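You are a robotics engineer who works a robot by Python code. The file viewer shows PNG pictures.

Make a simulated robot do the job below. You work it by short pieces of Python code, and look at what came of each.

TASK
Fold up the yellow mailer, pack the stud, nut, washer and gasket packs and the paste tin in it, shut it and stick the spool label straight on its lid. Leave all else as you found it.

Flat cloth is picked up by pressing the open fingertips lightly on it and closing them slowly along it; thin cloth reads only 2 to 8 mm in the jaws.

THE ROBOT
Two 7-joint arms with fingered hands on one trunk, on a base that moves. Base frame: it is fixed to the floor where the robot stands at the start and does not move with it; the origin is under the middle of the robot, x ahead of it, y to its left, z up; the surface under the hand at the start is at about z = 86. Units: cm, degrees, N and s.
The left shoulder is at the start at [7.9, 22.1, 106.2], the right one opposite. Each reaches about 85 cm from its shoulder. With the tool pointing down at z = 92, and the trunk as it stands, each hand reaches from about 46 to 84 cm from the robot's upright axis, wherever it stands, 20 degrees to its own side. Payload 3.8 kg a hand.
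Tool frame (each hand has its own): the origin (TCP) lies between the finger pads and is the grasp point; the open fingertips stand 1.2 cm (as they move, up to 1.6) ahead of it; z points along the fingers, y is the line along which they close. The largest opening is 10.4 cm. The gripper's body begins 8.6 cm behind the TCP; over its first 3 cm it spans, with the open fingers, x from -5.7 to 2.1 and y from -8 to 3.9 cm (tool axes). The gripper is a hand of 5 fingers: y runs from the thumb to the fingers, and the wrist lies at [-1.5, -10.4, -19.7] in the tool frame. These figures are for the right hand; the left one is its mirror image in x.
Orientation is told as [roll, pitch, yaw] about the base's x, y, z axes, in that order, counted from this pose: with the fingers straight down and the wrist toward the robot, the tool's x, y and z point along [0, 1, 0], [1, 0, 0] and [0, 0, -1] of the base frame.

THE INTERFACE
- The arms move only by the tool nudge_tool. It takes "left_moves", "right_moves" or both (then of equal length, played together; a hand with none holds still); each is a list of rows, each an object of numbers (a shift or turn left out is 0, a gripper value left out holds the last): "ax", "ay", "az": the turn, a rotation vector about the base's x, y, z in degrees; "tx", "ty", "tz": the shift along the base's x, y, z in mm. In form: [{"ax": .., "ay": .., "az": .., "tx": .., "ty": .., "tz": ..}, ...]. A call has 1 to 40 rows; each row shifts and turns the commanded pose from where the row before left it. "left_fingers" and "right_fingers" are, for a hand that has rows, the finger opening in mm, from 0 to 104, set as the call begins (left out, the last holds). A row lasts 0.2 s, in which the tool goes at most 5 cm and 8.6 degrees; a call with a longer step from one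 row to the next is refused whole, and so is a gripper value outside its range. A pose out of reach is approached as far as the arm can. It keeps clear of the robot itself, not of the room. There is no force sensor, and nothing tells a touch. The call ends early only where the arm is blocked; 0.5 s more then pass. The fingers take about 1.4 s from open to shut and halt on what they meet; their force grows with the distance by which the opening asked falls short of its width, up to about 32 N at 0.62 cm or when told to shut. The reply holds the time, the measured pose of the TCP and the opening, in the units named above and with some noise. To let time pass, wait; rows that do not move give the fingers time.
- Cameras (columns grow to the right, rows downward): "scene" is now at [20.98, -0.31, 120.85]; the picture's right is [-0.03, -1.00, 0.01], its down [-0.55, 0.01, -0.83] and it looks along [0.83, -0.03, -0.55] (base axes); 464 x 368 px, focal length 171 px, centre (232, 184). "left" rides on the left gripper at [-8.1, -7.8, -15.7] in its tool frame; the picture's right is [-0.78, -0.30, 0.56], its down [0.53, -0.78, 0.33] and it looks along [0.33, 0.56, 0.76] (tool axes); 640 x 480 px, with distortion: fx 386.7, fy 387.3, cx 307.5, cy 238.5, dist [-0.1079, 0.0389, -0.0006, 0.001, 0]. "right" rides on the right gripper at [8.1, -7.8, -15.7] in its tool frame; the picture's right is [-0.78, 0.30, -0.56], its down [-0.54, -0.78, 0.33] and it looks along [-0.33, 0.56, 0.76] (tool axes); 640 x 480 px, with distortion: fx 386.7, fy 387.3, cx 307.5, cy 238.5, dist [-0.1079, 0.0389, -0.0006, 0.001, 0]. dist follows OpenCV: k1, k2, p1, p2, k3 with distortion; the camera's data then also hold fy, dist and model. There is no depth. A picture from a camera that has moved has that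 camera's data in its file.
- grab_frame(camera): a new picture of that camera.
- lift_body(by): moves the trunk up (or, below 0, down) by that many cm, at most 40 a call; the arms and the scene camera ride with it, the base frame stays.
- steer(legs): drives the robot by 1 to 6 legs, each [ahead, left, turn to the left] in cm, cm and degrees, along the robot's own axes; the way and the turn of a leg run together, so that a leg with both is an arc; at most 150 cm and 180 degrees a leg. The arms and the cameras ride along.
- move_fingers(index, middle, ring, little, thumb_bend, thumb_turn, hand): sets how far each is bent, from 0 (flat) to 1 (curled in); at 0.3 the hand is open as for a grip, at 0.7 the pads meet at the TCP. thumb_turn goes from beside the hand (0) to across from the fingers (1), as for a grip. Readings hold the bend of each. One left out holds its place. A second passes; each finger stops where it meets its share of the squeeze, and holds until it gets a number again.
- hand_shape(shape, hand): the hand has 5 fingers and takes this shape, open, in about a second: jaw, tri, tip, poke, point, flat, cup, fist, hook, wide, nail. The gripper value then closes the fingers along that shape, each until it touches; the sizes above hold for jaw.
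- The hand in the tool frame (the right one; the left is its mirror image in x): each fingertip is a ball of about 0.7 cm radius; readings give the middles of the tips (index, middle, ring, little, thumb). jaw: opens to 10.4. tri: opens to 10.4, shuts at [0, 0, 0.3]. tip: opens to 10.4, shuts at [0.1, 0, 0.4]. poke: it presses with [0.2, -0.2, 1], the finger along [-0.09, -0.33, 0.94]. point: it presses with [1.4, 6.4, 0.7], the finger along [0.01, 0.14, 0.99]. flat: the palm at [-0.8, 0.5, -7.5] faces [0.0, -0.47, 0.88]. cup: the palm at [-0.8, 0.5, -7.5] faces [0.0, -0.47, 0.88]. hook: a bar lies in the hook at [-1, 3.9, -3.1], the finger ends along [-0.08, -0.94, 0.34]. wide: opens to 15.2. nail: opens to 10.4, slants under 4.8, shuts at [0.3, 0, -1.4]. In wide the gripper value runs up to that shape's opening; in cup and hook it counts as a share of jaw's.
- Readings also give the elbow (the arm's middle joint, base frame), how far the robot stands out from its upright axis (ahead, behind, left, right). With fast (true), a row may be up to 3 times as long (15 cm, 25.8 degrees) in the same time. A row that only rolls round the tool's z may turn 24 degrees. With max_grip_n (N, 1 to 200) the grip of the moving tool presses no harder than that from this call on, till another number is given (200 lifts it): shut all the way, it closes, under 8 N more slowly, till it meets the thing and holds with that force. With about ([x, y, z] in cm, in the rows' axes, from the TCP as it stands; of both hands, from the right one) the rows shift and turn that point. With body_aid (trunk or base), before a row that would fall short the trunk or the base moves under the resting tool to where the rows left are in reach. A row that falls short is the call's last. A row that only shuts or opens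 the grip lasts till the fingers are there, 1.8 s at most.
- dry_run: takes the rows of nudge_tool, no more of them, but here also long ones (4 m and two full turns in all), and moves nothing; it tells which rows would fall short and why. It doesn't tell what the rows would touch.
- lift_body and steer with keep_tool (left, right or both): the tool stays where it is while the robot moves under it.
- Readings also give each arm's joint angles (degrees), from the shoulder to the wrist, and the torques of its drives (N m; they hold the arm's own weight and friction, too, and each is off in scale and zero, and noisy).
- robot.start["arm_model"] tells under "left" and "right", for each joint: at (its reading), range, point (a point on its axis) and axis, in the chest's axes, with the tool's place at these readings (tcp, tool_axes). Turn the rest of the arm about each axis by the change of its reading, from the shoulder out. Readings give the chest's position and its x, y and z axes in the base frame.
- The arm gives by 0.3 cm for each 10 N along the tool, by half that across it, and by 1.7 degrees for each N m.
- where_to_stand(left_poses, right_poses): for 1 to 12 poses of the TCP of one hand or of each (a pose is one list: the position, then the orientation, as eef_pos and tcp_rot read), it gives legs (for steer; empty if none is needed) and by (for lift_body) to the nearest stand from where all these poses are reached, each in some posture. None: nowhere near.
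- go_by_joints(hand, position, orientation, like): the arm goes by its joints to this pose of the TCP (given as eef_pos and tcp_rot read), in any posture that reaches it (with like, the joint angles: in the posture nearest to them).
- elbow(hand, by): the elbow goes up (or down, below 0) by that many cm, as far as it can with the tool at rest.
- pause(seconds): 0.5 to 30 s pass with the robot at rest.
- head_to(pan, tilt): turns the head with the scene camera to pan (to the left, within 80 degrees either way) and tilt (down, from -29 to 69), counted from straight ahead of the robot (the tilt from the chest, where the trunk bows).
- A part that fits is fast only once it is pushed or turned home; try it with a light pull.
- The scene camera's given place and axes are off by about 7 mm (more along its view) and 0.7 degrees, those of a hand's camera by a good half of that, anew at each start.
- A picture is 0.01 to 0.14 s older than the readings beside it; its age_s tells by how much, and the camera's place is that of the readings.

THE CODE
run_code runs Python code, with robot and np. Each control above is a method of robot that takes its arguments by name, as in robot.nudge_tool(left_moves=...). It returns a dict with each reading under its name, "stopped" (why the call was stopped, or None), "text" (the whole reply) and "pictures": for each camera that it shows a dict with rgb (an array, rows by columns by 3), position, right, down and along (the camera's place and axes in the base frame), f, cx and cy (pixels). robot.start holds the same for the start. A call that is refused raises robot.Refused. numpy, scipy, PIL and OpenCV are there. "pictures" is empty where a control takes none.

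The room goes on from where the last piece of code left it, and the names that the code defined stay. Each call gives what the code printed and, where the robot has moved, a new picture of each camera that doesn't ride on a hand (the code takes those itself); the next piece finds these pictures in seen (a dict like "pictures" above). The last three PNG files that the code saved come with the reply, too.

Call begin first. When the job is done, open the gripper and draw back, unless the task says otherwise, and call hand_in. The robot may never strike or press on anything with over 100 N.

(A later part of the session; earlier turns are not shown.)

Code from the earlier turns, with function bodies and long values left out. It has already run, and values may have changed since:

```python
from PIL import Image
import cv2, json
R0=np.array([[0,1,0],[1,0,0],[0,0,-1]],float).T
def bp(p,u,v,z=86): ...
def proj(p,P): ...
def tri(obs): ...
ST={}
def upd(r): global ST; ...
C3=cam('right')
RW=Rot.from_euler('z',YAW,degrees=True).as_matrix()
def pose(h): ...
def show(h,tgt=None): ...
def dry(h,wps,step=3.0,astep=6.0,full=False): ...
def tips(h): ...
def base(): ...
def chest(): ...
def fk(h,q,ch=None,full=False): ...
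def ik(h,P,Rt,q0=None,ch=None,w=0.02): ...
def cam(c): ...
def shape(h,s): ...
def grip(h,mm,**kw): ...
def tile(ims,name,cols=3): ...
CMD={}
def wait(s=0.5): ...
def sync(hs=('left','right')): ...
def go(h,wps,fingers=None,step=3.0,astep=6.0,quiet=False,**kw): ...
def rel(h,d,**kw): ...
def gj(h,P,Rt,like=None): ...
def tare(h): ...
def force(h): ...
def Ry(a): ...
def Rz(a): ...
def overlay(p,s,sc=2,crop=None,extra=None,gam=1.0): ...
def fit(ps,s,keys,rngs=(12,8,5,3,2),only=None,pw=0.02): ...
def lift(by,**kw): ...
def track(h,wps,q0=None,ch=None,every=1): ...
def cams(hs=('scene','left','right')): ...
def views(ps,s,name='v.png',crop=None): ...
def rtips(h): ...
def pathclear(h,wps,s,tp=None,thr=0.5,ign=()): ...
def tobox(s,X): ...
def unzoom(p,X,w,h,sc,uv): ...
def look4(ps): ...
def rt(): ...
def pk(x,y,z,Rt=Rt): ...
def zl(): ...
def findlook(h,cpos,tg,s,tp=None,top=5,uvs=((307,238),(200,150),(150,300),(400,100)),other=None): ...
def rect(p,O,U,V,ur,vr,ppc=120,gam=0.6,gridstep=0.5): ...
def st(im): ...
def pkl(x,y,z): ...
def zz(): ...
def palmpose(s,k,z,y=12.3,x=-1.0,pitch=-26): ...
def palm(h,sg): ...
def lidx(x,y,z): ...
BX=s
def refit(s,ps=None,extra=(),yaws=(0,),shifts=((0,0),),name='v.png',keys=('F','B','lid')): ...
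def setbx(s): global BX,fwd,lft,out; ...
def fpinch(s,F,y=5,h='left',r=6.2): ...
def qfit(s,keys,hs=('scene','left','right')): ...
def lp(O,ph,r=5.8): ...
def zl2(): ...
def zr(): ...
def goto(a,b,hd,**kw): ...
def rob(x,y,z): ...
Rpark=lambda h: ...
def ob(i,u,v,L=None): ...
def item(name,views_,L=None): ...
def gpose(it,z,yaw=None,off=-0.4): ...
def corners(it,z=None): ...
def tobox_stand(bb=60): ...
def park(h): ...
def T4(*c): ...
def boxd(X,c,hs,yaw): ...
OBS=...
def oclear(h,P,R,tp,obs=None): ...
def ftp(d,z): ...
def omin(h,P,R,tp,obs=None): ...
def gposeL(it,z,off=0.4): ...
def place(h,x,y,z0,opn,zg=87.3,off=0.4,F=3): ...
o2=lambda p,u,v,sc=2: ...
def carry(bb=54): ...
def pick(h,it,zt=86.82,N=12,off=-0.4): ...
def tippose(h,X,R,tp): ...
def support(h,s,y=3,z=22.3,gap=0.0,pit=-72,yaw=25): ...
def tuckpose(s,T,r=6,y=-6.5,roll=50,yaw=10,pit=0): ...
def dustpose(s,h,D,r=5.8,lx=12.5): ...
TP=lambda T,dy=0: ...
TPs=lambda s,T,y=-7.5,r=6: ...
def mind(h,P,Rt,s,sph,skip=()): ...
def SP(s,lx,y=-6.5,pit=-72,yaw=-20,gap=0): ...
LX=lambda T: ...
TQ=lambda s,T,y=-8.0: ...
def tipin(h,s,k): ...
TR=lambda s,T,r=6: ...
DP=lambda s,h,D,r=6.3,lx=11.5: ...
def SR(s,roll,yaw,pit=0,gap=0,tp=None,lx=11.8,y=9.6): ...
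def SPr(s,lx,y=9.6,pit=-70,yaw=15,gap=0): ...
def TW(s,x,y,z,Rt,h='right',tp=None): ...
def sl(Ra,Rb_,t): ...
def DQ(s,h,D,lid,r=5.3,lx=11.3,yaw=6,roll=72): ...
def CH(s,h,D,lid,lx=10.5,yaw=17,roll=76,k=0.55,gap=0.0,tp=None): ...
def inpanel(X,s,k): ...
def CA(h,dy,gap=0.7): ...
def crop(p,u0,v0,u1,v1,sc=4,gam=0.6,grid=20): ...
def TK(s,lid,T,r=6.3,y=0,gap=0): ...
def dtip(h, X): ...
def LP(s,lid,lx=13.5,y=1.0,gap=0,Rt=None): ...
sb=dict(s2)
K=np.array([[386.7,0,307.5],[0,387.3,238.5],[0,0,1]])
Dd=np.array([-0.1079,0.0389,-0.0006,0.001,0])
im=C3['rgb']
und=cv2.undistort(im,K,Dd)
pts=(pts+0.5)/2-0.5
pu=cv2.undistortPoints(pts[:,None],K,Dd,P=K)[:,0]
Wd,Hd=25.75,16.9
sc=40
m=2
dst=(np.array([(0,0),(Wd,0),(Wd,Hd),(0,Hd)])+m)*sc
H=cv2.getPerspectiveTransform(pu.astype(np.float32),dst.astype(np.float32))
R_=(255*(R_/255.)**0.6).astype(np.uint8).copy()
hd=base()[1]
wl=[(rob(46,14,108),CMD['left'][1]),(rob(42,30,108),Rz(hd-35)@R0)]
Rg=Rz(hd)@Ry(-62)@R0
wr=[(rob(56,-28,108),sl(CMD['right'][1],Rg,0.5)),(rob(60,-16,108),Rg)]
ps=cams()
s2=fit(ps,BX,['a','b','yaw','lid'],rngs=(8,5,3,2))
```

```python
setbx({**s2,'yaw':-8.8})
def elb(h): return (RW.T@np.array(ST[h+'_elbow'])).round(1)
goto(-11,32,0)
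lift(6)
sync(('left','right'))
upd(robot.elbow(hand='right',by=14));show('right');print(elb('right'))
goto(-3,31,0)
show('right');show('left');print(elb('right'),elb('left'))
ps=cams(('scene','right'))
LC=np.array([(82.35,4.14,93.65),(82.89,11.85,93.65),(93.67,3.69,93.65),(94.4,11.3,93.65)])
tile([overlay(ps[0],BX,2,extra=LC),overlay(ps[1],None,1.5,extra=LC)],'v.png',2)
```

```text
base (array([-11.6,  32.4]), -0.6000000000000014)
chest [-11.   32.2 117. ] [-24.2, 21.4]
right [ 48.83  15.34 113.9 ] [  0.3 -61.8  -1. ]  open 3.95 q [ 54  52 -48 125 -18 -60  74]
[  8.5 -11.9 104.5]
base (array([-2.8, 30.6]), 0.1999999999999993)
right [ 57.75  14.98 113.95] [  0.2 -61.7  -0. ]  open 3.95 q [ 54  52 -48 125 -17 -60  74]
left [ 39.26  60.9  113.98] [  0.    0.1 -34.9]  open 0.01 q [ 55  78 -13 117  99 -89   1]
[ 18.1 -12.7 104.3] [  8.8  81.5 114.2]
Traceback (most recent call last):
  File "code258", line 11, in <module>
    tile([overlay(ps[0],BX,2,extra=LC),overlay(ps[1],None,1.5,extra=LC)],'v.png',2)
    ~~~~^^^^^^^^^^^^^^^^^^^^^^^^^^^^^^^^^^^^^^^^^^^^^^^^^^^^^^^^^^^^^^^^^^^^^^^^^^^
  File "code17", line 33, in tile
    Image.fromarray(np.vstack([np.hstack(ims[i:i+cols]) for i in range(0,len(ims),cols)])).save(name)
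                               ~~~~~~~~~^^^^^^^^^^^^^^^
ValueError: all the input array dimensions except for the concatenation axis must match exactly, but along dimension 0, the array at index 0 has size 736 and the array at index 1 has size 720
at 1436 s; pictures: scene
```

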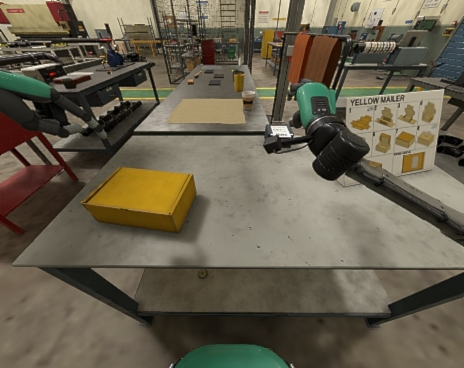

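```python
def tile(ims,name,cols=2):
    H=max(i.shape[0] for i in ims);W=max(i.shape[1] for i in ims)
    ims=[np.pad(i,((0,H-i.shape[0]),(0,W-i.shape[1]),(0,0))) for i in ims]
    while len(ims)%cols: ims.append(np.zeros_like(ims[0]))
    Image.fromarray(np.vstack([np.hstack(ims[i:i+cols]) for i in range(0,len(ims),cols)])).save(name)
tp=rtips('right')
V=[(np.array([74,6,104.]),Rz(5)@Ry(-25)@R0),(np.array([76,2,99.]),Rz(0)@Ry(-45)@R0)]
for P,Rt in V: print(oclear('right',P,Rt,tp))
track('right',V);print(dry('right',V))
pv=[]
for v in V:
    go('right',v);print(elb('right'));pv.append(cam('right'))
tile([overlay(p,None,1.25,extra=LC) for p in pv],'v.png',2)
```

```text
label:tip0 11.8 disp:tip0 14.1 card:palm 7.3 table:tip4 15.8
label:tip0 7.4 disp:tip0 9.9 card:palm 3.6 table:tip4 10.1
[ 74.   6. 104.] [  0. -25.   5.] [ 75  35 -49  67  42 -48  21] e 0.00 elb [ 26.  -6. 109.]
[76.  2. 99.] [  0. -45.   0.] [ 56  33 -35  68   8 -23  38] e 0.00 elb [ 23.  -6. 102.]
every row is in reach
right [ 73.98   5.73 103.95] [  0.  -24.7   5.2] err [-0.02 -0.27 -0.05] open 3.95 q [ 79  38 -57  67  46 -46  24]
[ 25.6  -7.3 110.8]
right [76.06  2.17 99.19] [ -0.  -45.1  -0. ] err [0.06 0.17 0.19] open 3.95 q [ 60  37 -44  69   5 -23  51]
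[ 22.6  -7.5 103.4]
at 1439 s; pictures: scene, v.png
```

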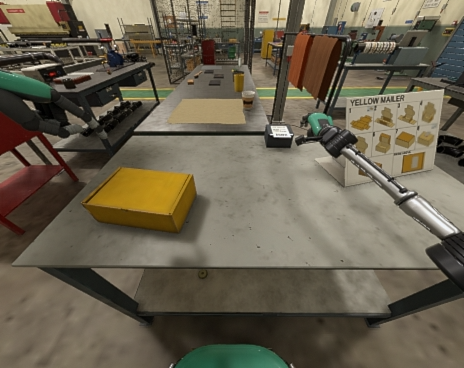

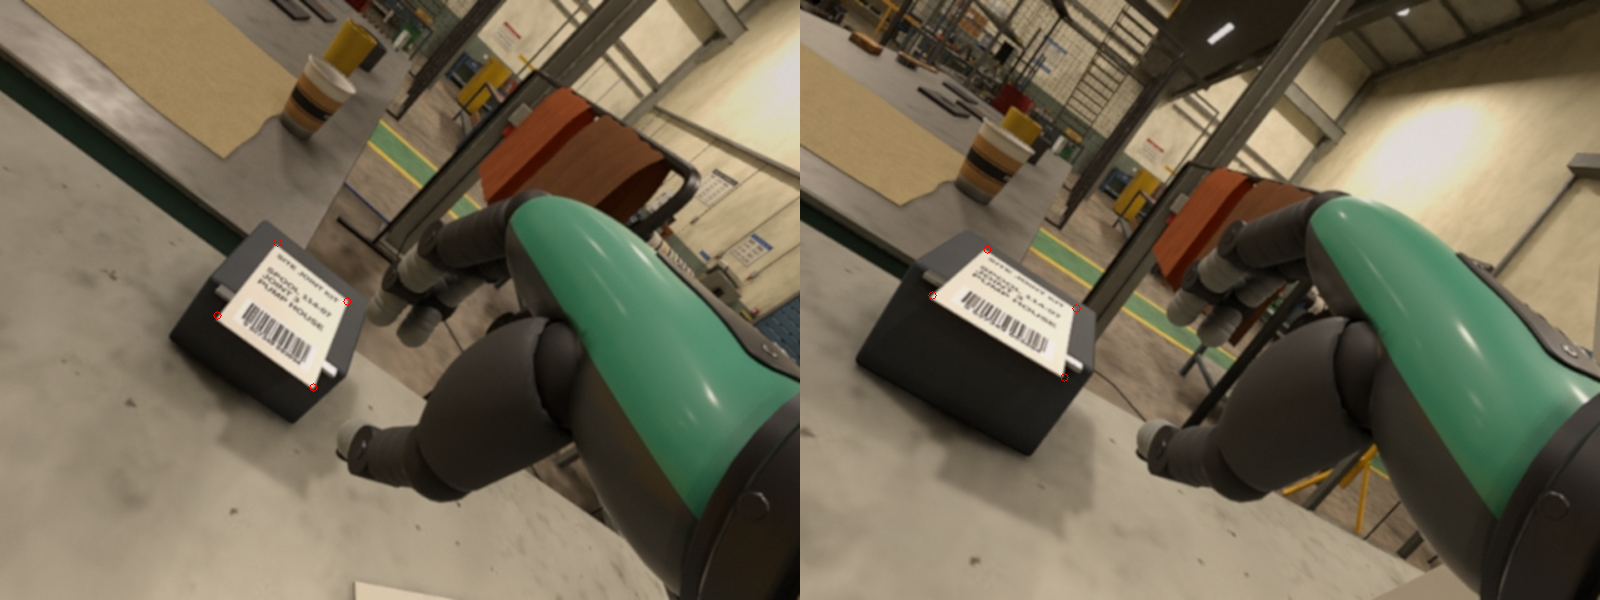

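```python
Rg=Rz(-3.5)@Ry(-64)@R0
Pp=np.array([79.0,8.25,94.3])
print(oclear('right',Pp,Rg,tp),'|',oclear('right',np.array([83.6,7.95,93.8]),Rg,tp))
w=[(np.array([76,8,97.]),Rg),(Pp,Rg)]
print(dry('right',w+[(np.array([84,7.95,93.7]),Rg)]))
go('right',w[:1]);print(elb('right'))
go('right',w[1:],step=1);print(elb('right'))
pv.append(cam('right'))
ims=[]
for p in pv:
    c=proj(p,np.array([85.5,8,93.65]));u=int(np.clip(c[0]-95,0,640-190));v=int(np.clip(c[1]-95,0,480-190))
    ims.append(crop(p,u,v,u+190,v+190,4,gam=0.8,grid=10 if False else 20));print(proj(p,LC).round(1).tolist())
tile(ims,'c.png',2)
```

```text
label:tip0 2.7 disp:tip0 5.7 card:palm 10.2 table:wrist 2.1 | label:tip0 1.5 disp:tip0 2.1 card:palm 10.4 table:wrist 1.6
right hand would fall short: row 8 (row 8: the arm is stretched; short by 2.1 cm and 0.0 degrees; the last pose is in reach with the trunk moved by -10.0 cm; with body_aid the robot looks for a place from which the rows are in reach)
right [75.86  8.01 97.07] [ -0.1 -64.3  -3.4] err [-0.14  0.01  0.07] open 3.95 q [ 43  -9  15  64 -75   7  60]
[21.4 12.3 94.8]
right [79.03  8.32 94.31] [  0.1 -64.2  -3.5] err [0.03 0.07 0.01] open 3.95 q [ 54 -13  34  46 -63  19  31]
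[24.4 14.  98.8]
[[250.7, 310.2], [173.9, 252.3], [278.2, 240.7], [222.1, 194.1]]
[[211.6, 301.7], [106.2, 236.0], [220.8, 247.0], [150.0, 199.1]]
[[324.3, 326.0], [218.3, 261.9], [269.2, 292.4], [194.7, 246.8]]
at 1442 s; pictures: scene, c.png
```

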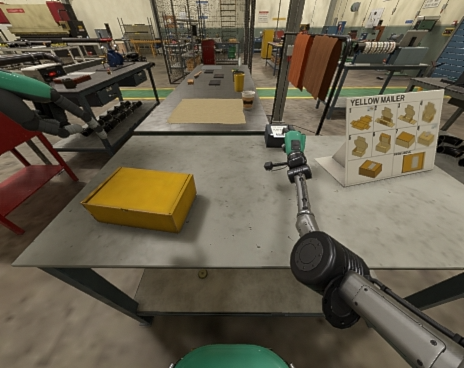

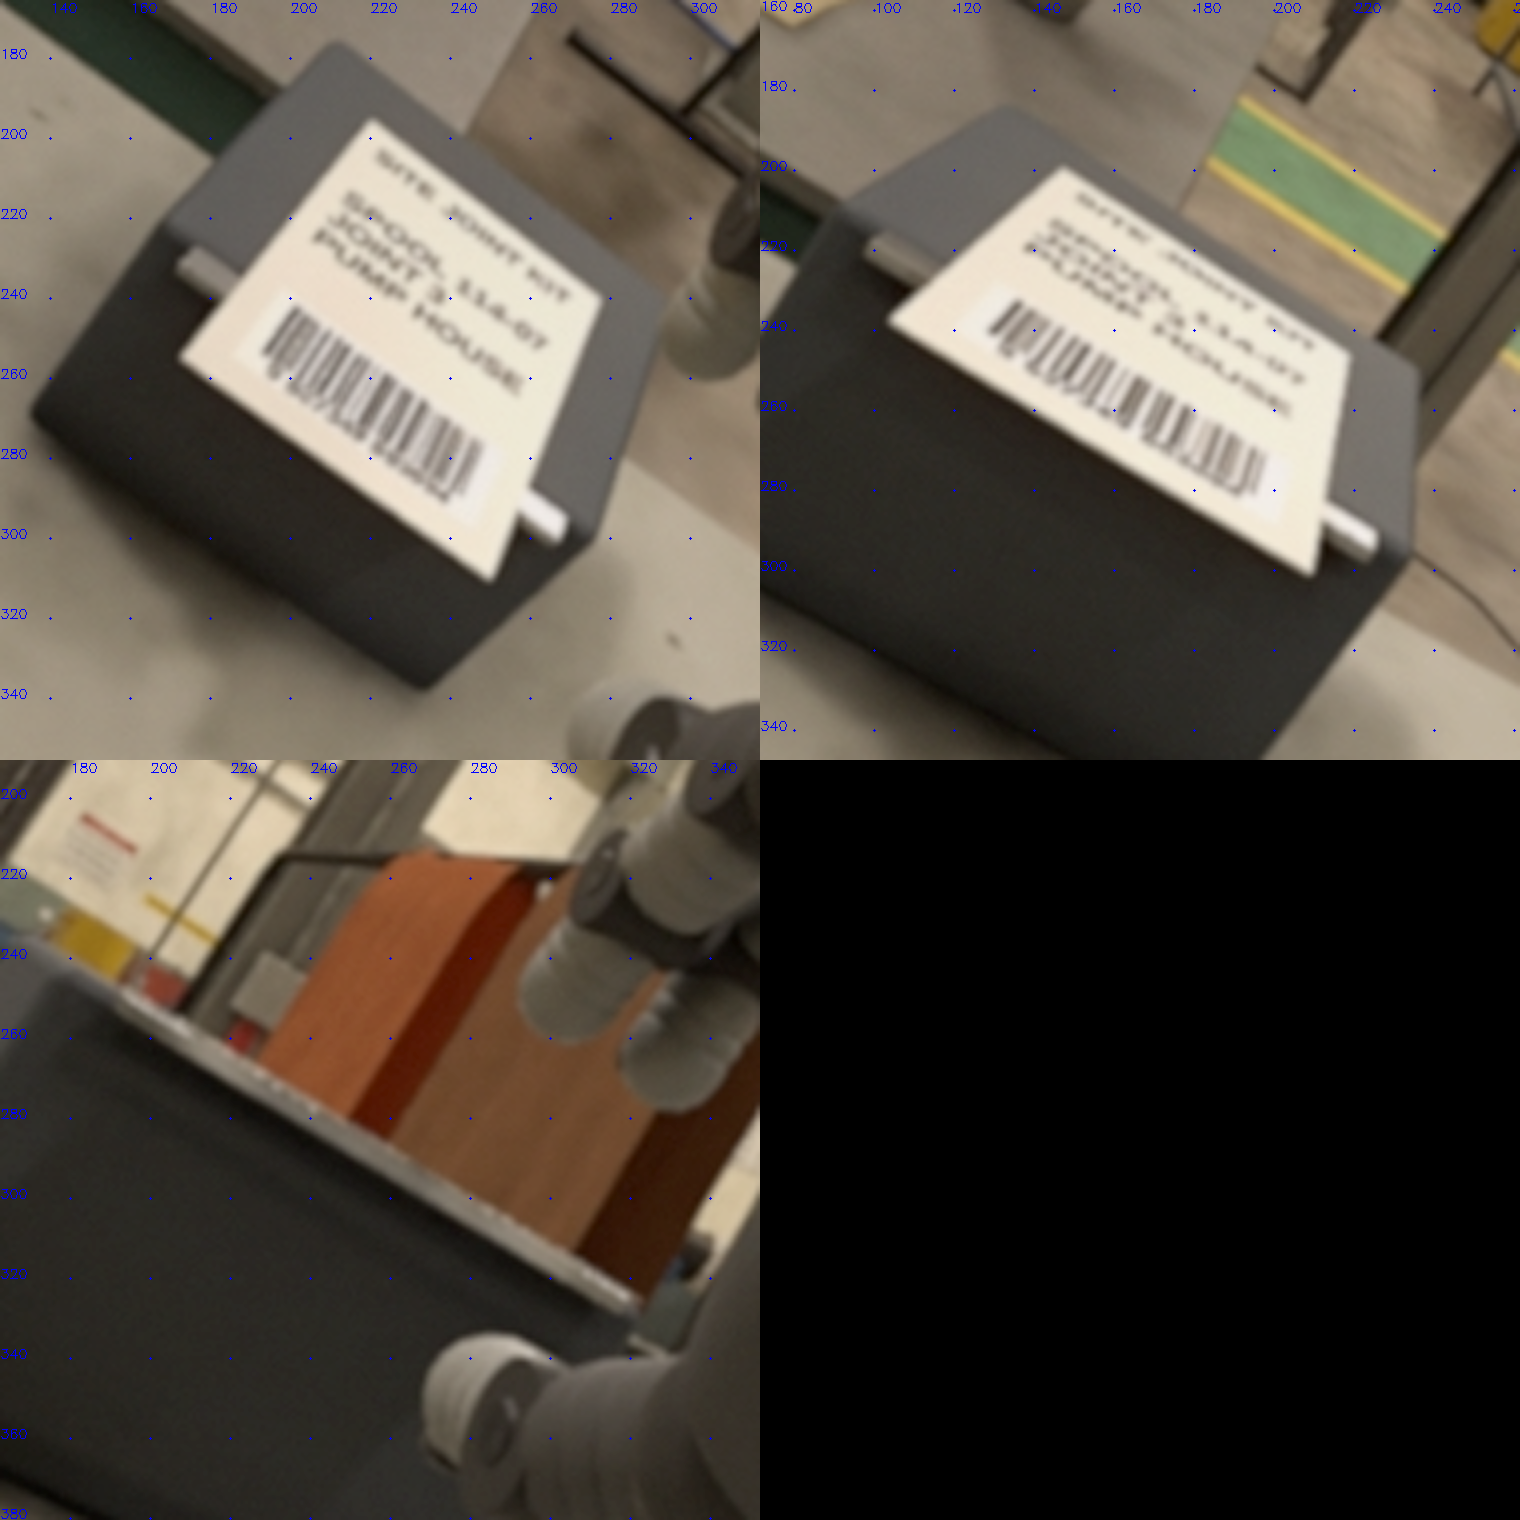

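```python
obs={'FR':[(250.5,310.5),(209.5,301.5),(322,326)],'FL':[(172.5,254.5),(103.5,237.5)],'BR':[(278,239.5),(219.5,246)],'BL':[(220.5,195.5),(147,199)]}
for k,o in obs.items():
    X,e=tri([(p,*uv) for p,uv in zip(pv,o)]);print(k,X.round(2),np.round(e,2),[bp(p,*uv,93.72).round(2).tolist() for p,uv in zip(pv[:2],o)])
print(pv[2]['position'].round(2))
print(fk('right',np.array(ST['right_joint angles']),chest(),True)[2].round(1))
upd(robot.lift_body(by=-6,keep_tool='right'));sync(('left','right'));show('right');show('left');print(elb('right'))
print(fk('right',np.array(ST['right_joint angles']),chest(),True)[2].round(1))
print(dry('right',[(np.array([84.2,7.95,93.7]),Rg)]))
```

```text
FR [82.42  4.2  93.56] [0.09 0.05 0.04] [[82.23, 4.17, 93.72], [82.06, 4.34, 93.72]]
FL [82.64 11.88 93.6 ] [0.04 0.04] [[82.52, 11.84, 93.72], [82.35, 11.89, 93.72]]
BR [93.97  3.76 93.57] [0.03 0.03] [[93.74, 3.79, 93.72], [93.48, 3.88, 93.72]]
BL [93.93 11.43 93.67] [0.07 0.07] [[93.88, 11.36, 93.72], [93.7, 11.49, 93.72]]
[61.64 17.3  93.72]
[[  1.9  15.6 116.5]
 [  1.9   8.7 116.5]
 [  8.1  10.7 110.7]
 [ 24.6  13.8  98.7]
 [ 35.   13.1  95.3]
 [ 56.6   8.   93.4]
 [ 62.    7.7  94.5]]
right [78.92  8.52 94.64] [ -0.1 -64.5  -3.3]  open 3.95 q [ 49   2  -2  67 -58  -5  60]
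left [ 39.22  61.07 107.97] [ -0.3   0.  -34.9]  open 0.01 q [ 50  78   0 120 100 -91   3]
[24.1  7.8 88.7]
[[  3.8  15.8 110. ]
 [  3.8   8.9 110.1]
 [  9.2   8.6 103.1]
 [ 24.    7.9  88.7]
 [ 34.9   7.9  88.4]
 [ 56.5   8.3  93.9]
 [ 61.9   8.   95. ]]
every row is in reach
at 1444 s; pictures: scene
```

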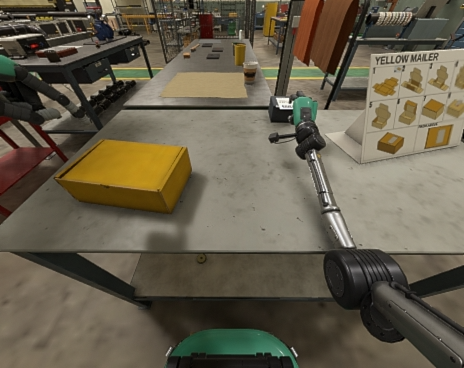

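```python
t0=np.array(ST['right_joint torques']);print(t0)
upd(robot.elbow(hand='right',by=14));show('right');print(elb('right'));print(np.array(ST['right_joint torques']));print(ST['text'][:600])
print(fk('right',np.array(ST['right_joint angles']),chest(),True)[2].round(1))
```

```text
[9.78 4.14 1.43 6.24 0.01 0.42 0.02]
right [78.8   8.39 94.63] [ -0.2 -64.5  -3.3]  open 3.95 q [ 49   4  -4  67 -61  -6  65]
[23.9  7.1 88.4]
[1.478e+01 7.300e-01 2.300e-01 7.050e+00 1.000e-02 3.500e-01 1.000e-02]
t: 1444.9
left_eef_pos: [60.26, 40.17, 108.09]
left_tcp_rot: [-0.2, 0.0, -58.6]
left_opening: 0.01
left_shape: point
left_bend: [0.28, 1.0, 1.0, 1.0, 0.98, 0.88]
left_fingertips: [[-1.37, 6.34, 0.06], [0.89, -0.72, -5.83], [2.49, -1.03, -6.13], [3.62, -0.91, -6.74], [-1.67, 3.07, -2.68]]
left_joint angles: [49.8, 77.7, -0.4, 119.9, 100.2, -91.3, 2.7]
left_joint torques: [6.54, 7.84, 4.89, -0.7, -0.02, 1.0, 0.02]
left_elbow: [41.49, 70.59, 106.9]
right_eef_pos: [75.61, -23.73, 94.63]
right_tcp_rot: [-0.2, -64.5, -26.8]
right_opening: 3.95
right_shape: tri
right_bend: [0.55, 0.55, 0.95, 0.96, 0.
[[  3.8  15.8 110. ]
 [  3.8   8.9 110. ]
 [  9.1   8.3 103. ]
 [ 24.    7.3  88.7]
 [ 34.9   7.5  88.4]
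 [ 56.5   8.4  93.8]
 [ 61.8   8.   94.9]]
at 1445 s; pictures: scene
```

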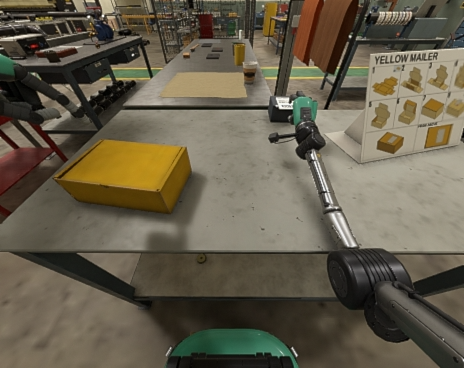

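```python
print(ST['text'][600:]);print(ST['stopped'])
upd(robot.lift_body(by=6,keep_tool='right'));sync(('left','right'));show('right');print(elb('right'));print(np.array(ST['right_joint torques']))
print(fk('right',np.array(ST['right_joint angles']),chest(),True)[2].round(1))
```

```text
56, 1.0]
right_fingertips: [[0.91, 2.71, 0.39], [-0.86, 2.71, 0.34], [-2.55, -0.75, -5.48], [-3.76, -0.74, -6.21], [0.01, -2.77, 0.3]]
right_joint angles: [48.9, 3.6, -3.9, 66.6, -61.3, -6.3, 65.4]
right_joint torques: [14.78, 0.73, 0.23, 7.05, 0.01, 0.35, 0.01]
right_elbow: [24.78, -3.01, 88.4]
right hand out of reach, approached as far as the arm can: row 1
trunk travel left (down, up): [-18.3, 27.4]
robot x, y, heading: [9.61, 29.13, -23.4]
stands out: [84.1, 38.1, 57.9, 33.4]
chest position: [12.2, 28.48, 110.7]
chest axes: [[0.9005, -0.3889, -0.1947], [0.3964, 0.9181, -0.0005], [0.179, -0.0767, 0.9809]]
head pan, tilt: [-0.1, 34.9]
stopped (right hand): the arm was blocked; the commanded pose is now the measured one
stopped (right hand): the arm was blocked; the commanded pose is now the measured one
right [79.03  8.4  94.43] [ -0.1 -64.4  -3.3]  open 3.95 q [ 54 -14  35  46 -66  19  32]
[24.7 14.4 98.9]
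[ 1.809e+01 -2.800e-01 -3.300e+00  7.020e+00  2.700e-01  8.100e-01
  1.000e-02]
[[  1.8  15.6 116.5]
 [  1.8   8.7 116.5]
 [  8.   10.9 110.7]
 [ 24.6  14.2  98.8]
 [ 34.9  13.5  95.5]
 [ 56.5   8.2  93.6]
 [ 61.9   7.9  94.7]]
at 1448 s; pictures: scene
```

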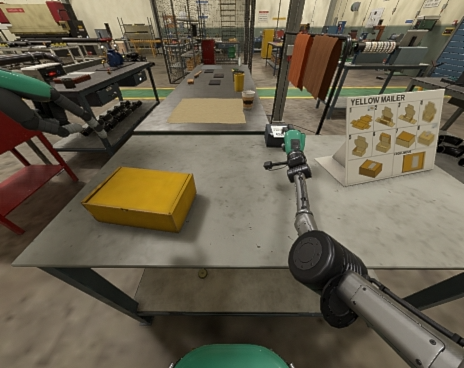

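```python
Rg=Rz(-2.5)@Ry(-64)@R0
go('right',(np.array([77,8.3,98.]),Rg));print(elb('right'))
Pq=np.array([75,8.3,99.])
for q0 in([75,40,-70,65,-20,-35,90],[80,40,-80,65,150,35,-80],[60,35,-45,65,-10,-25,60]):
    q,e=ik('right',Pq,Rg,q0,w=0.002);print(q.round(),round(e,2),fk('right',q,chest(),True)[2][3].round())
```

```text
right [76.74  8.56 98.24] [ -0.3 -64.1  -2.4] err [-0.26  0.26  0.24] open 3.95 q [ 44  -4   9  63 -67   3  59]
[21.5 10.5 95. ]
[ 61.  36. -63.  71. -56. -36. 116.] 0.0 [ 23.  -6. 103.]
[ 67.  38. -73.  71. 128.  40. -60.] 0.0 [ 24.  -7. 105.]
[ 46.  23. -31.  71. -66. -22.  99.] 0.0 [21. -1. 97.]
at 1449 s; pictures: scene
```

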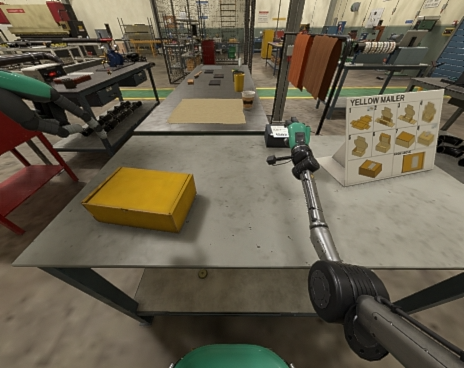

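```python
gj('right',Pq,Rg,[70,38,-75,71,-55,-42,125]);print(elb('right'))
def armlow(h):
    J=fk(h,np.array(ST[h+'_joint angles']),chest(),True)[2]
    X=np.vstack([J[3]+(J[4]-J[3])*t for t in np.linspace(0,1,5)]+[J[4]+(J[5]-J[4])*t for t in np.linspace(0,1,5)])
    r=np.r_[np.linspace(6.5,4.5,5),np.linspace(4,3.5,5)]
    d=np.hypot(np.maximum(29.3-X[:,0],0),np.maximum(X[:,2]-86,0))-r
    return round(float(d.min()),1)
print(armlow('right'))
if elb('right')[2]>100:
    for i in range(2):
        upd(robot.lift_body(by=-2.5,keep_tool='right'));sync(('left','right'));show('right');print(elb('right'),armlow('right'))
        if armlow('right')<4: break
print(dry('right',[(np.array([79,8.3,94.3]),Rg),(np.array([84.2,7.95,93.7]),Rg)]))
```

```text
right [74.95  8.23 98.98] [  0.2 -63.8  -2.7] err [-0.05 -0.07 -0.02] open 3.95 q [ 65  37 -70  71 -53 -38 118]
[ 23.9  -6.5 103.9]
8.8
right [75.06  8.28 98.89] [  0.2 -63.7  -2.7]  open 3.95 q [ 68  40 -70  76 -47 -39 113]
[ 24.1  -7.9 102.4] 8.7
right [75.02  8.23 99.04] [  0.2 -63.8  -2.7]  open 3.95 q [ 71  43 -69  82 -41 -40 107]
[ 24.5  -9.  100.7] 8.6
every row is in reach
at 1456 s; pictures: scene
```

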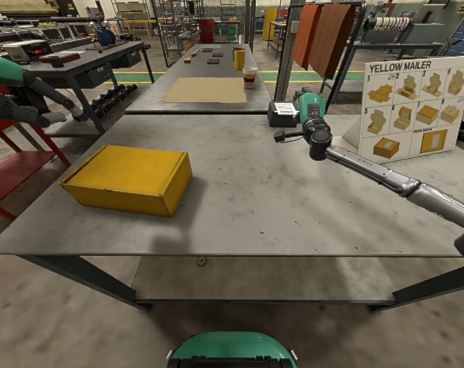

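```python
Rg=Rz(-2.3)@Ry(-64)@R0
for P in([77,8.25,96.5],[78.5,8.2,94.6],[80,8.15,93.9],[81.5,8.1,93.7]):
    go('right',(np.array(P),Rg),step=1.0);a=armlow('right');print(elb('right'),a)
    assert a>2.5
p=cam('right');LC=np.array([(82.42,4.2,93.6),(82.64,11.88,93.6),(93.95,3.76,93.6),(93.93,11.43,93.6)])
Image.fromarray(overlay(p,None,2,extra=LC,gam=0.7)).save('v.png')
```

```text
right [77.01  8.39 96.52] [  0.1 -64.3  -2.5] err [0.01 0.14 0.02] open 3.95 q [ 70  38 -68  73 -49 -37 114]
[25.4 -7.2 99.5] 6.3
right [78.49  8.18 94.76] [  0.1 -64.4  -2.6] err [-0.01 -0.02  0.16] open 3.95 q [ 70  34 -68  65 -55 -35 120]
[26.  -5.4 99. ] 4.5
right [79.95  8.36 94.  ] [  0.2 -64.4  -2.6] err [-0.05  0.21  0.1 ] open 3.95 q [ 71  30 -68  58 -60 -34 124]
[27.3 -3.3 99.2] 3.6
right [81.56  8.23 93.78] [  0.2 -64.4  -2.6] err [0.06 0.13 0.08] open 3.95 q [ 73  27 -68  51 -64 -32 130]
[28.5 -1.7 99.6] 3.4
at 1460 s; pictures: scene, v.png
```

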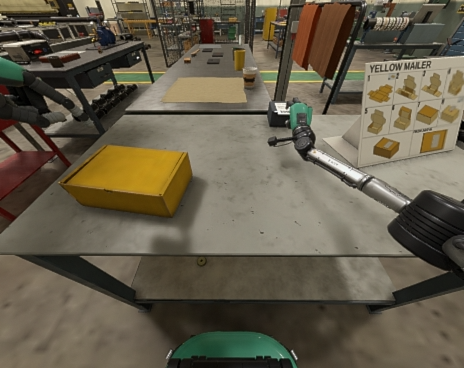

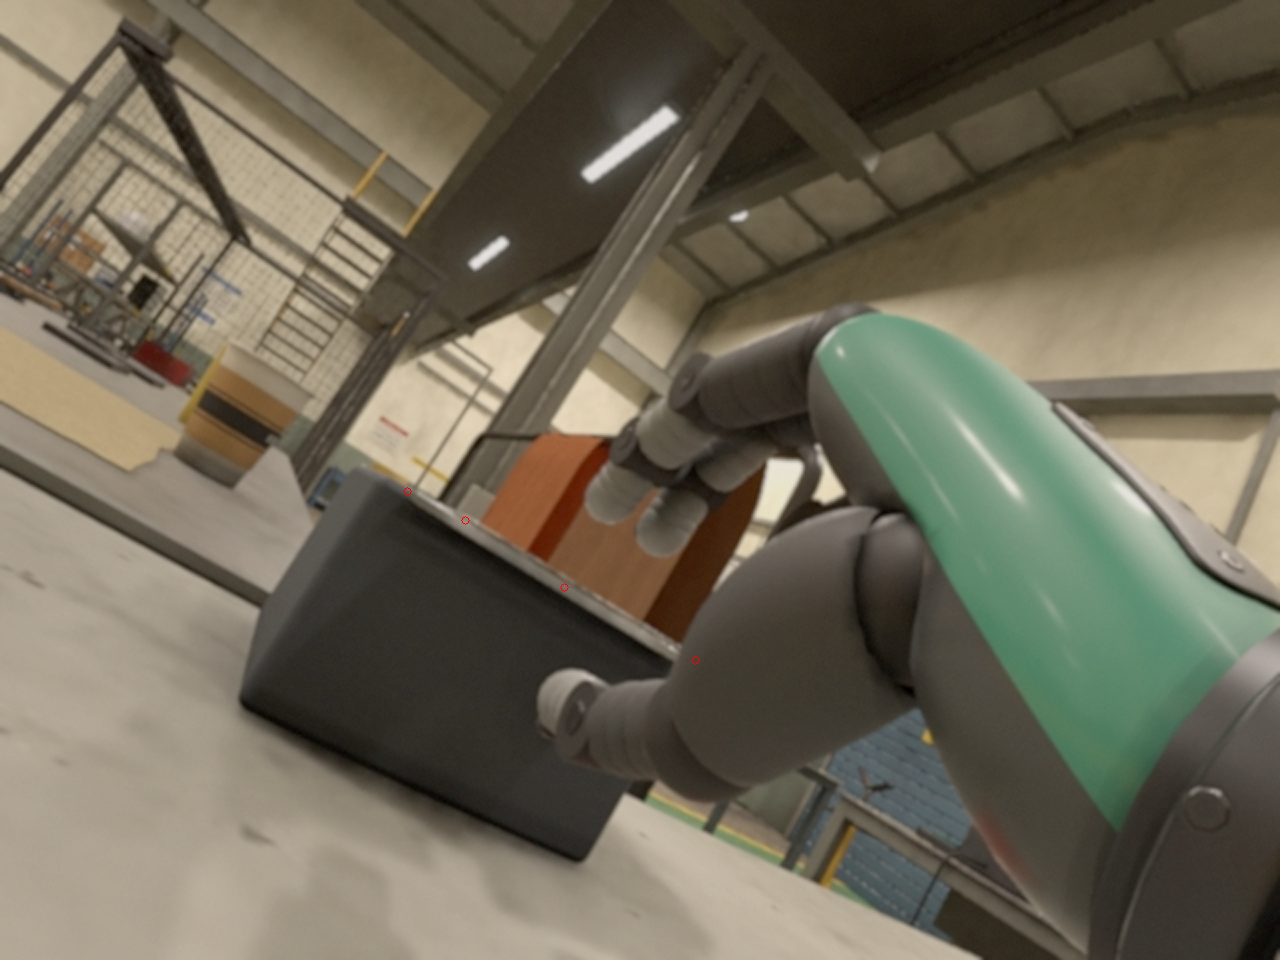

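```python
go('right',(np.array([83.8,7.9,93.68]),Rg),step=0.8);print(elb('right'),armlow('right'));print(tips('right').round(2))
grip('right',14,max_grip_n=9);wait(0.5);print(tips('right').round(2));p0=cam('right')
tare('right')
grip('right',0,max_grip_n=9);wait(1.0);print(ST['right_opening'],tips('right').round(2),force('right').round(1));p1=cam('right')
tile([crop(p,170,190,430,400,3,gam=0.7) for p in(p0,p1)],'v.png',2)
```

```text
right [83.72  8.05 93.49] [  0.  -64.4  -2.5] err [-0.08  0.15 -0.19] open 3.95 q [ 77  20 -71  36 -74 -29 142]
[ 30.2   1.4 100.4] 3.3
[[85.28  8.9  95.77]
 [85.16  7.13 95.79]
 [78.35  5.73 95.18]
 [77.64  4.55 95.51]
 [82.8   8.1  90.86]]
[[84.81  8.87 94.67]
 [84.69  7.08 94.62]
 [78.4   5.67 95.23]
 [77.65  4.59 95.52]
 [83.37  7.99 92.12]]
0.17 [[84.32  8.81 94.22]
 [84.3   7.1  94.12]
 [77.51  5.8  95.88]
 [77.02  4.6  96.1 ]
 [83.66  8.01 93.02]] [0.5 0.1 2.8]
at 1465 s; pictures: scene, v.png
```

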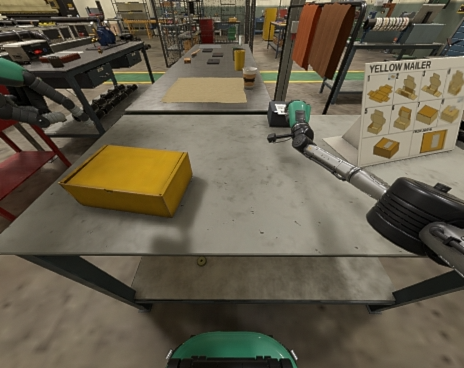

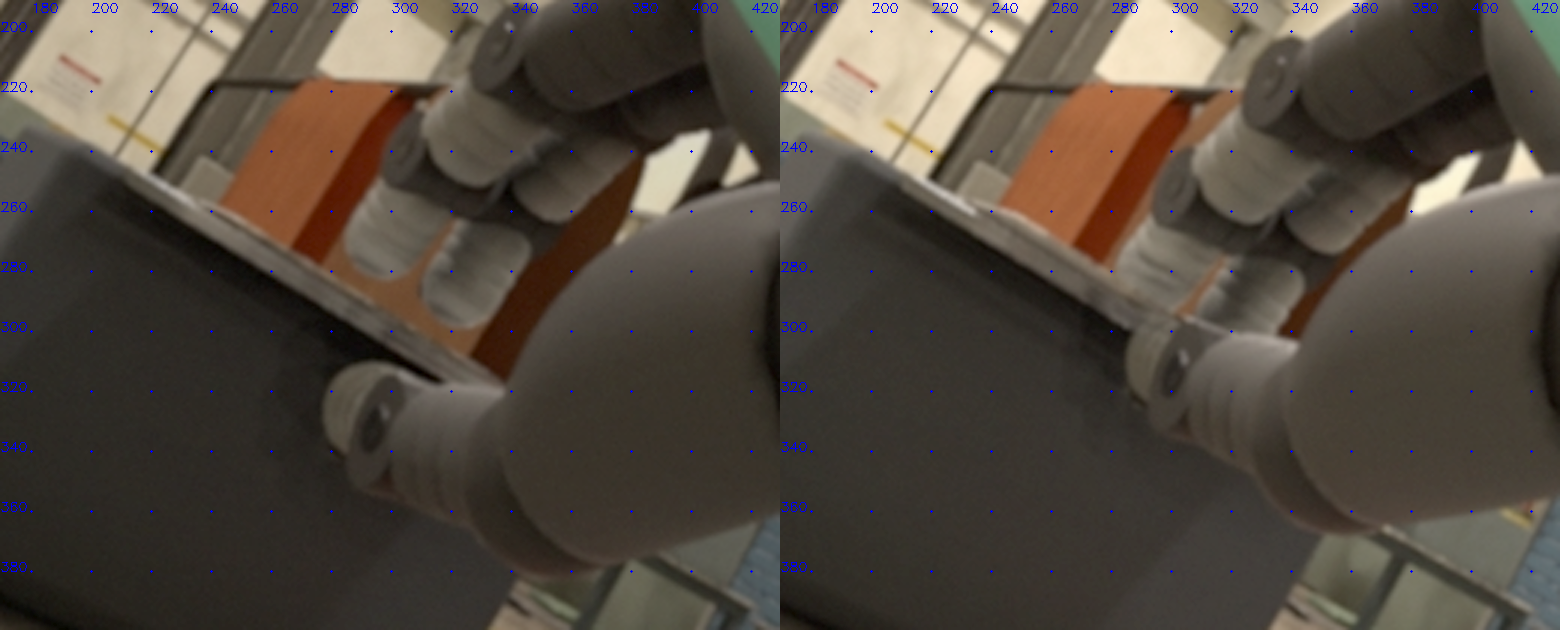

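```python
tare('right')
for i in range(4):
    rel('right',(-0.35,0,0.35),quiet=True);print(pose('right')[0].round(2),ST['right_opening'],force('right').round(1))
p=cam('right');sc_=cam('scene')
c=proj(sc_,np.array([86,8,94.]))
tile([crop(p,100,150,430,420,2,gam=0.7),crop(sc_,int(c[0])-40,int(c[1])-30,int(c[0])+40,int(c[1])+35,8,gam=0.8)],'v.png',2)
```

```text
[83.52  8.02 94.07] 0.16 [ 1.1  0.2 -2. ]
[82.97  7.98 94.45] 0.15 [-2.3 -0.1 -2.2]
[82.7   8.14 94.85] 0.11 [ 4.5  0.1 -2.7]
[82.31  7.97 94.99] 0.0 [ 1.9 -0.2 -2.6]
at 1468 s; pictures: scene, v.png
```

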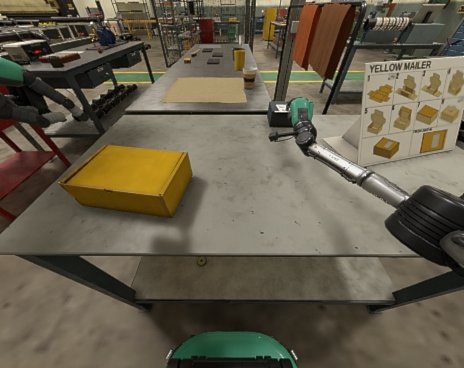

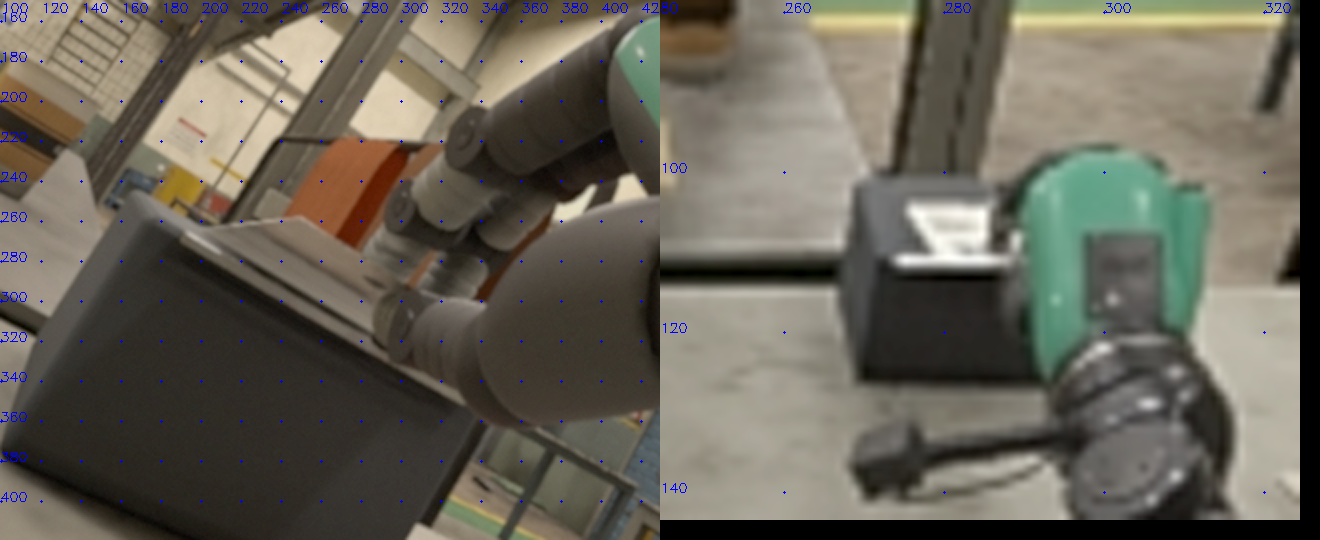

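```python
def tool(h,X): P,Rt=pose(h);return (np.array(X)-P)@Rt
def fromtool(h,x): P,Rt=pose(h);return P+np.array(x)@Rt.T
for z in(-1.6,-1.2,-0.8,-0.4,0.0): print(z,[proj(p,fromtool('right',[3.84,y,z])).round(0).tolist() for y in(-0.2,0.0,0.2)])
tile([crop(p1,180,225,340,325,5,gam=0.6,grid=10),crop(p,180,225,340,325,5,gam=0.6,grid=10)],'v.png',1)
print(proj(sc_,LC).round(1))
```

```text
-1.6 [[251.0, 255.0], [252.0, 251.0], [254.0, 248.0]]
-1.2 [[247.0, 258.0], [248.0, 254.0], [250.0, 251.0]]
-0.8 [[243.0, 260.0], [244.0, 257.0], [246.0, 253.0]]
-0.4 [[239.0, 263.0], [241.0, 259.0], [242.0, 256.0]]
0.0 [[235.0, 265.0], [237.0, 262.0], [239.0, 258.0]]
[[297.  114.1]
 [277.9 113.9]
 [291.3 103. ]
 [274.2 103.1]]
at 1468 s; pictures: v.png
```

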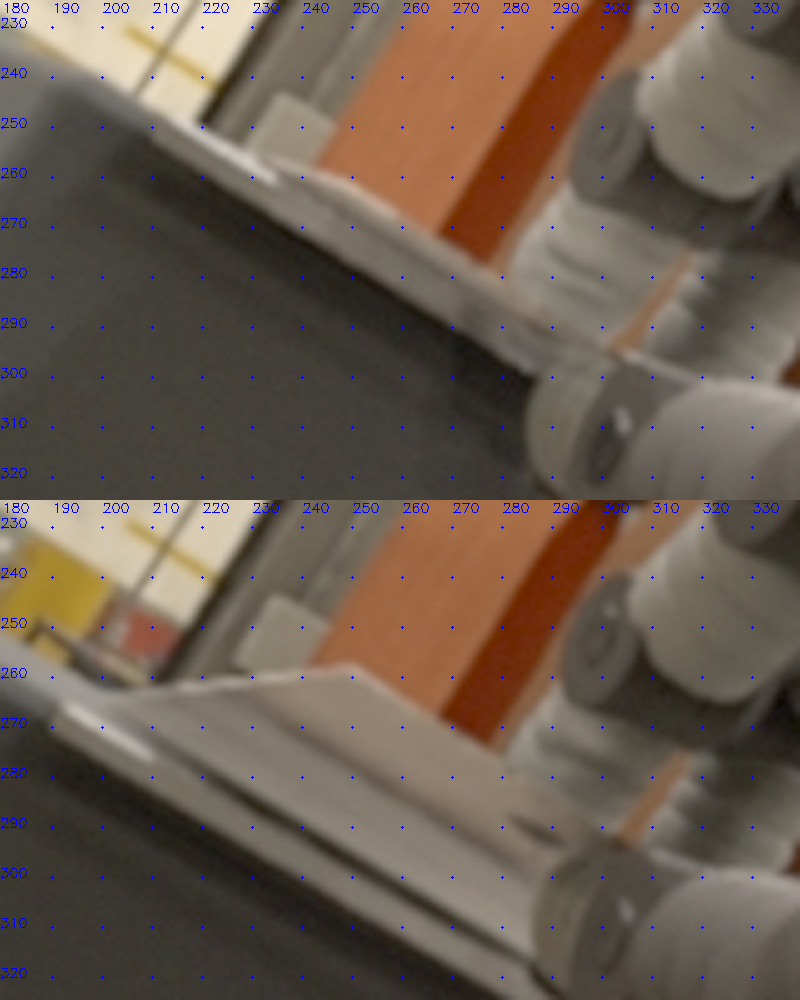

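```python
ims=[]
for d in((-0.7,0,2),(-1.0,0,2.5),(-1.5,0,3)):
    rel('right',d,step=0.5);print(ST['right_opening'],force('right').round(1),elb('right'),armlow('right'))
    p=cam('right');ims.append(crop(p,100,180,420,440,2,gam=0.7))
sc_=cam('scene');c=proj(sc_,np.array([84,8,98.]))
ims.append(crop(sc_,int(c[0])-40,int(c[1])-30,int(c[0])+40,int(c[1])+35,8,gam=0.8))
tile(ims,'v.png',2)
```

```text
right [81.62  8.1  97.06] [  0.1 -64.3  -2.4] err [-0.08  0.2  -0.02] open 0.0 q [ 75  29 -68  55 -56 -31 122]
0.0 [ 1.5  0.3 -2.6] [ 28.6  -2.9 100.5] 6.9
right [80.65  8.09 99.64] [  0.3 -64.3  -2.5] err [-0.05  0.19  0.06] open 0.0 q [ 76  33 -67  62 -48 -32 113]
0.0 [ 1.8  0.2 -2.7] [ 27.6  -4.5 100.9] 8.7
right [ 79.19   8.15 102.46] [  0.2 -64.3  -2.5] err [-0.01  0.25 -0.12] open 0.0 q [ 77  37 -67  71 -39 -34 105]
0.0 [ 6.4  0.8 -2.9] [ 27.1  -6.3 101.9] 9.7
at 1473 s; pictures: scene, v.png
```

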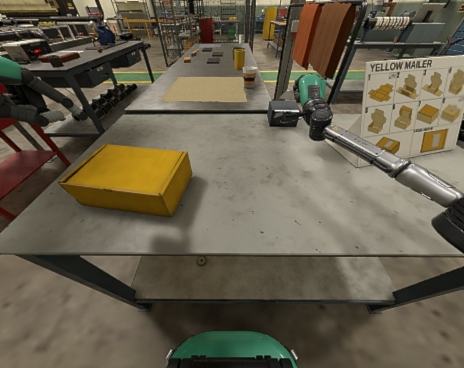

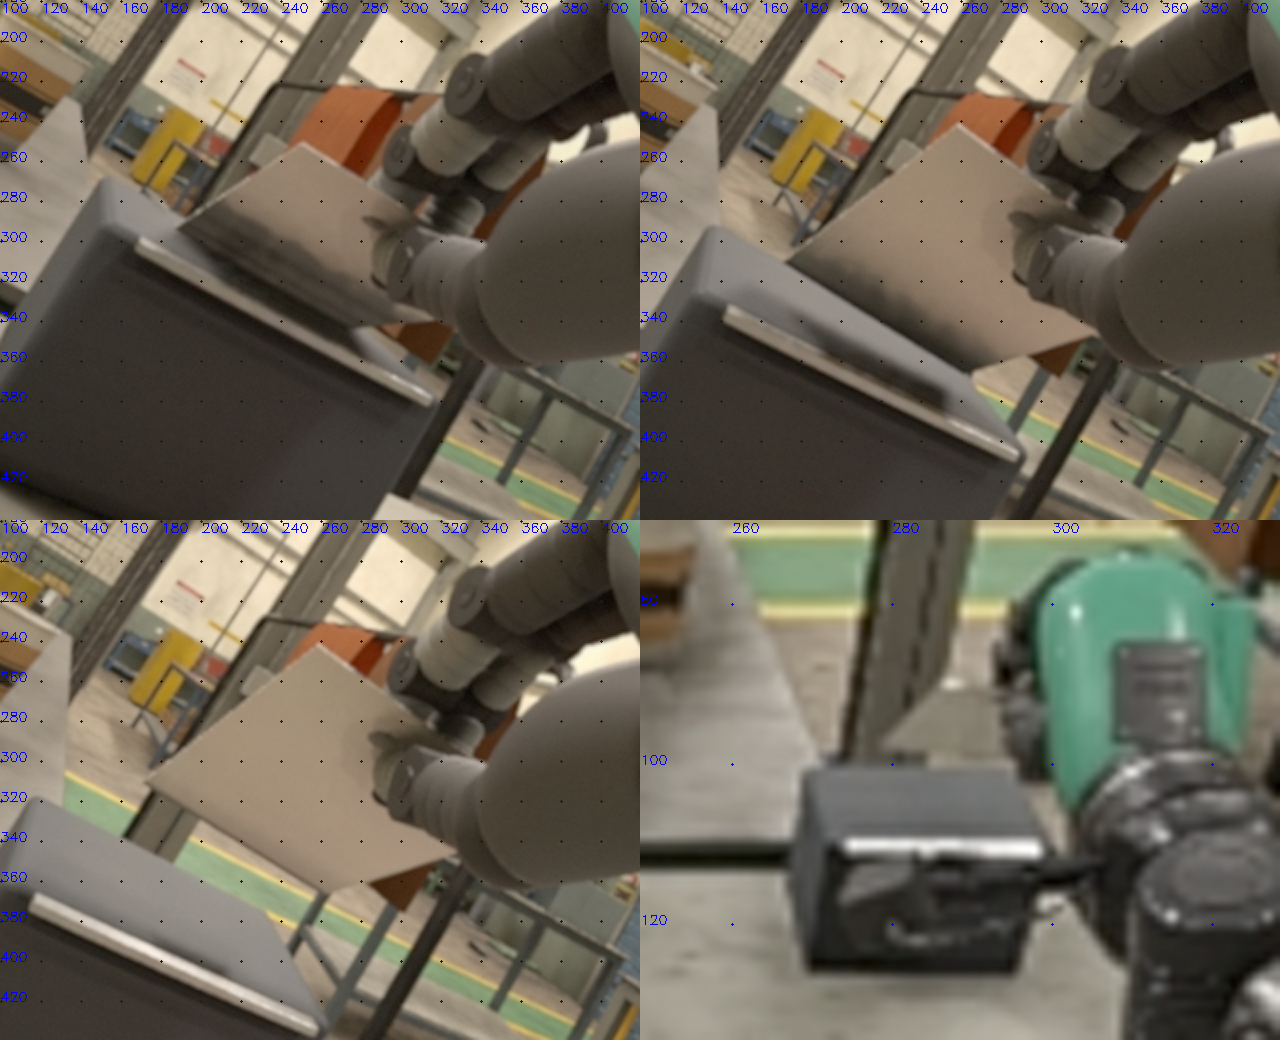

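```python
go('right',[(np.array([72,10,106.]),Rg),(np.array([61,15,108.]),Rg)],step=1.5);print(elb('right'),armlow('right'))
p=cam('right')
Image.fromarray(crop(p,150,220,400,390,6,gam=0.7,grid=10)).save('v.png')
```

```text
right [ 60.88  15.14 108.05] [  0.2 -64.4  -2.7] err [-0.12  0.14  0.05] open 0.0 q [ 75  54 -69 121 -22 -65  87]
[ 21.3 -13.2 103.5] 12.8
at 1476 s; pictures: scene, v.png
```

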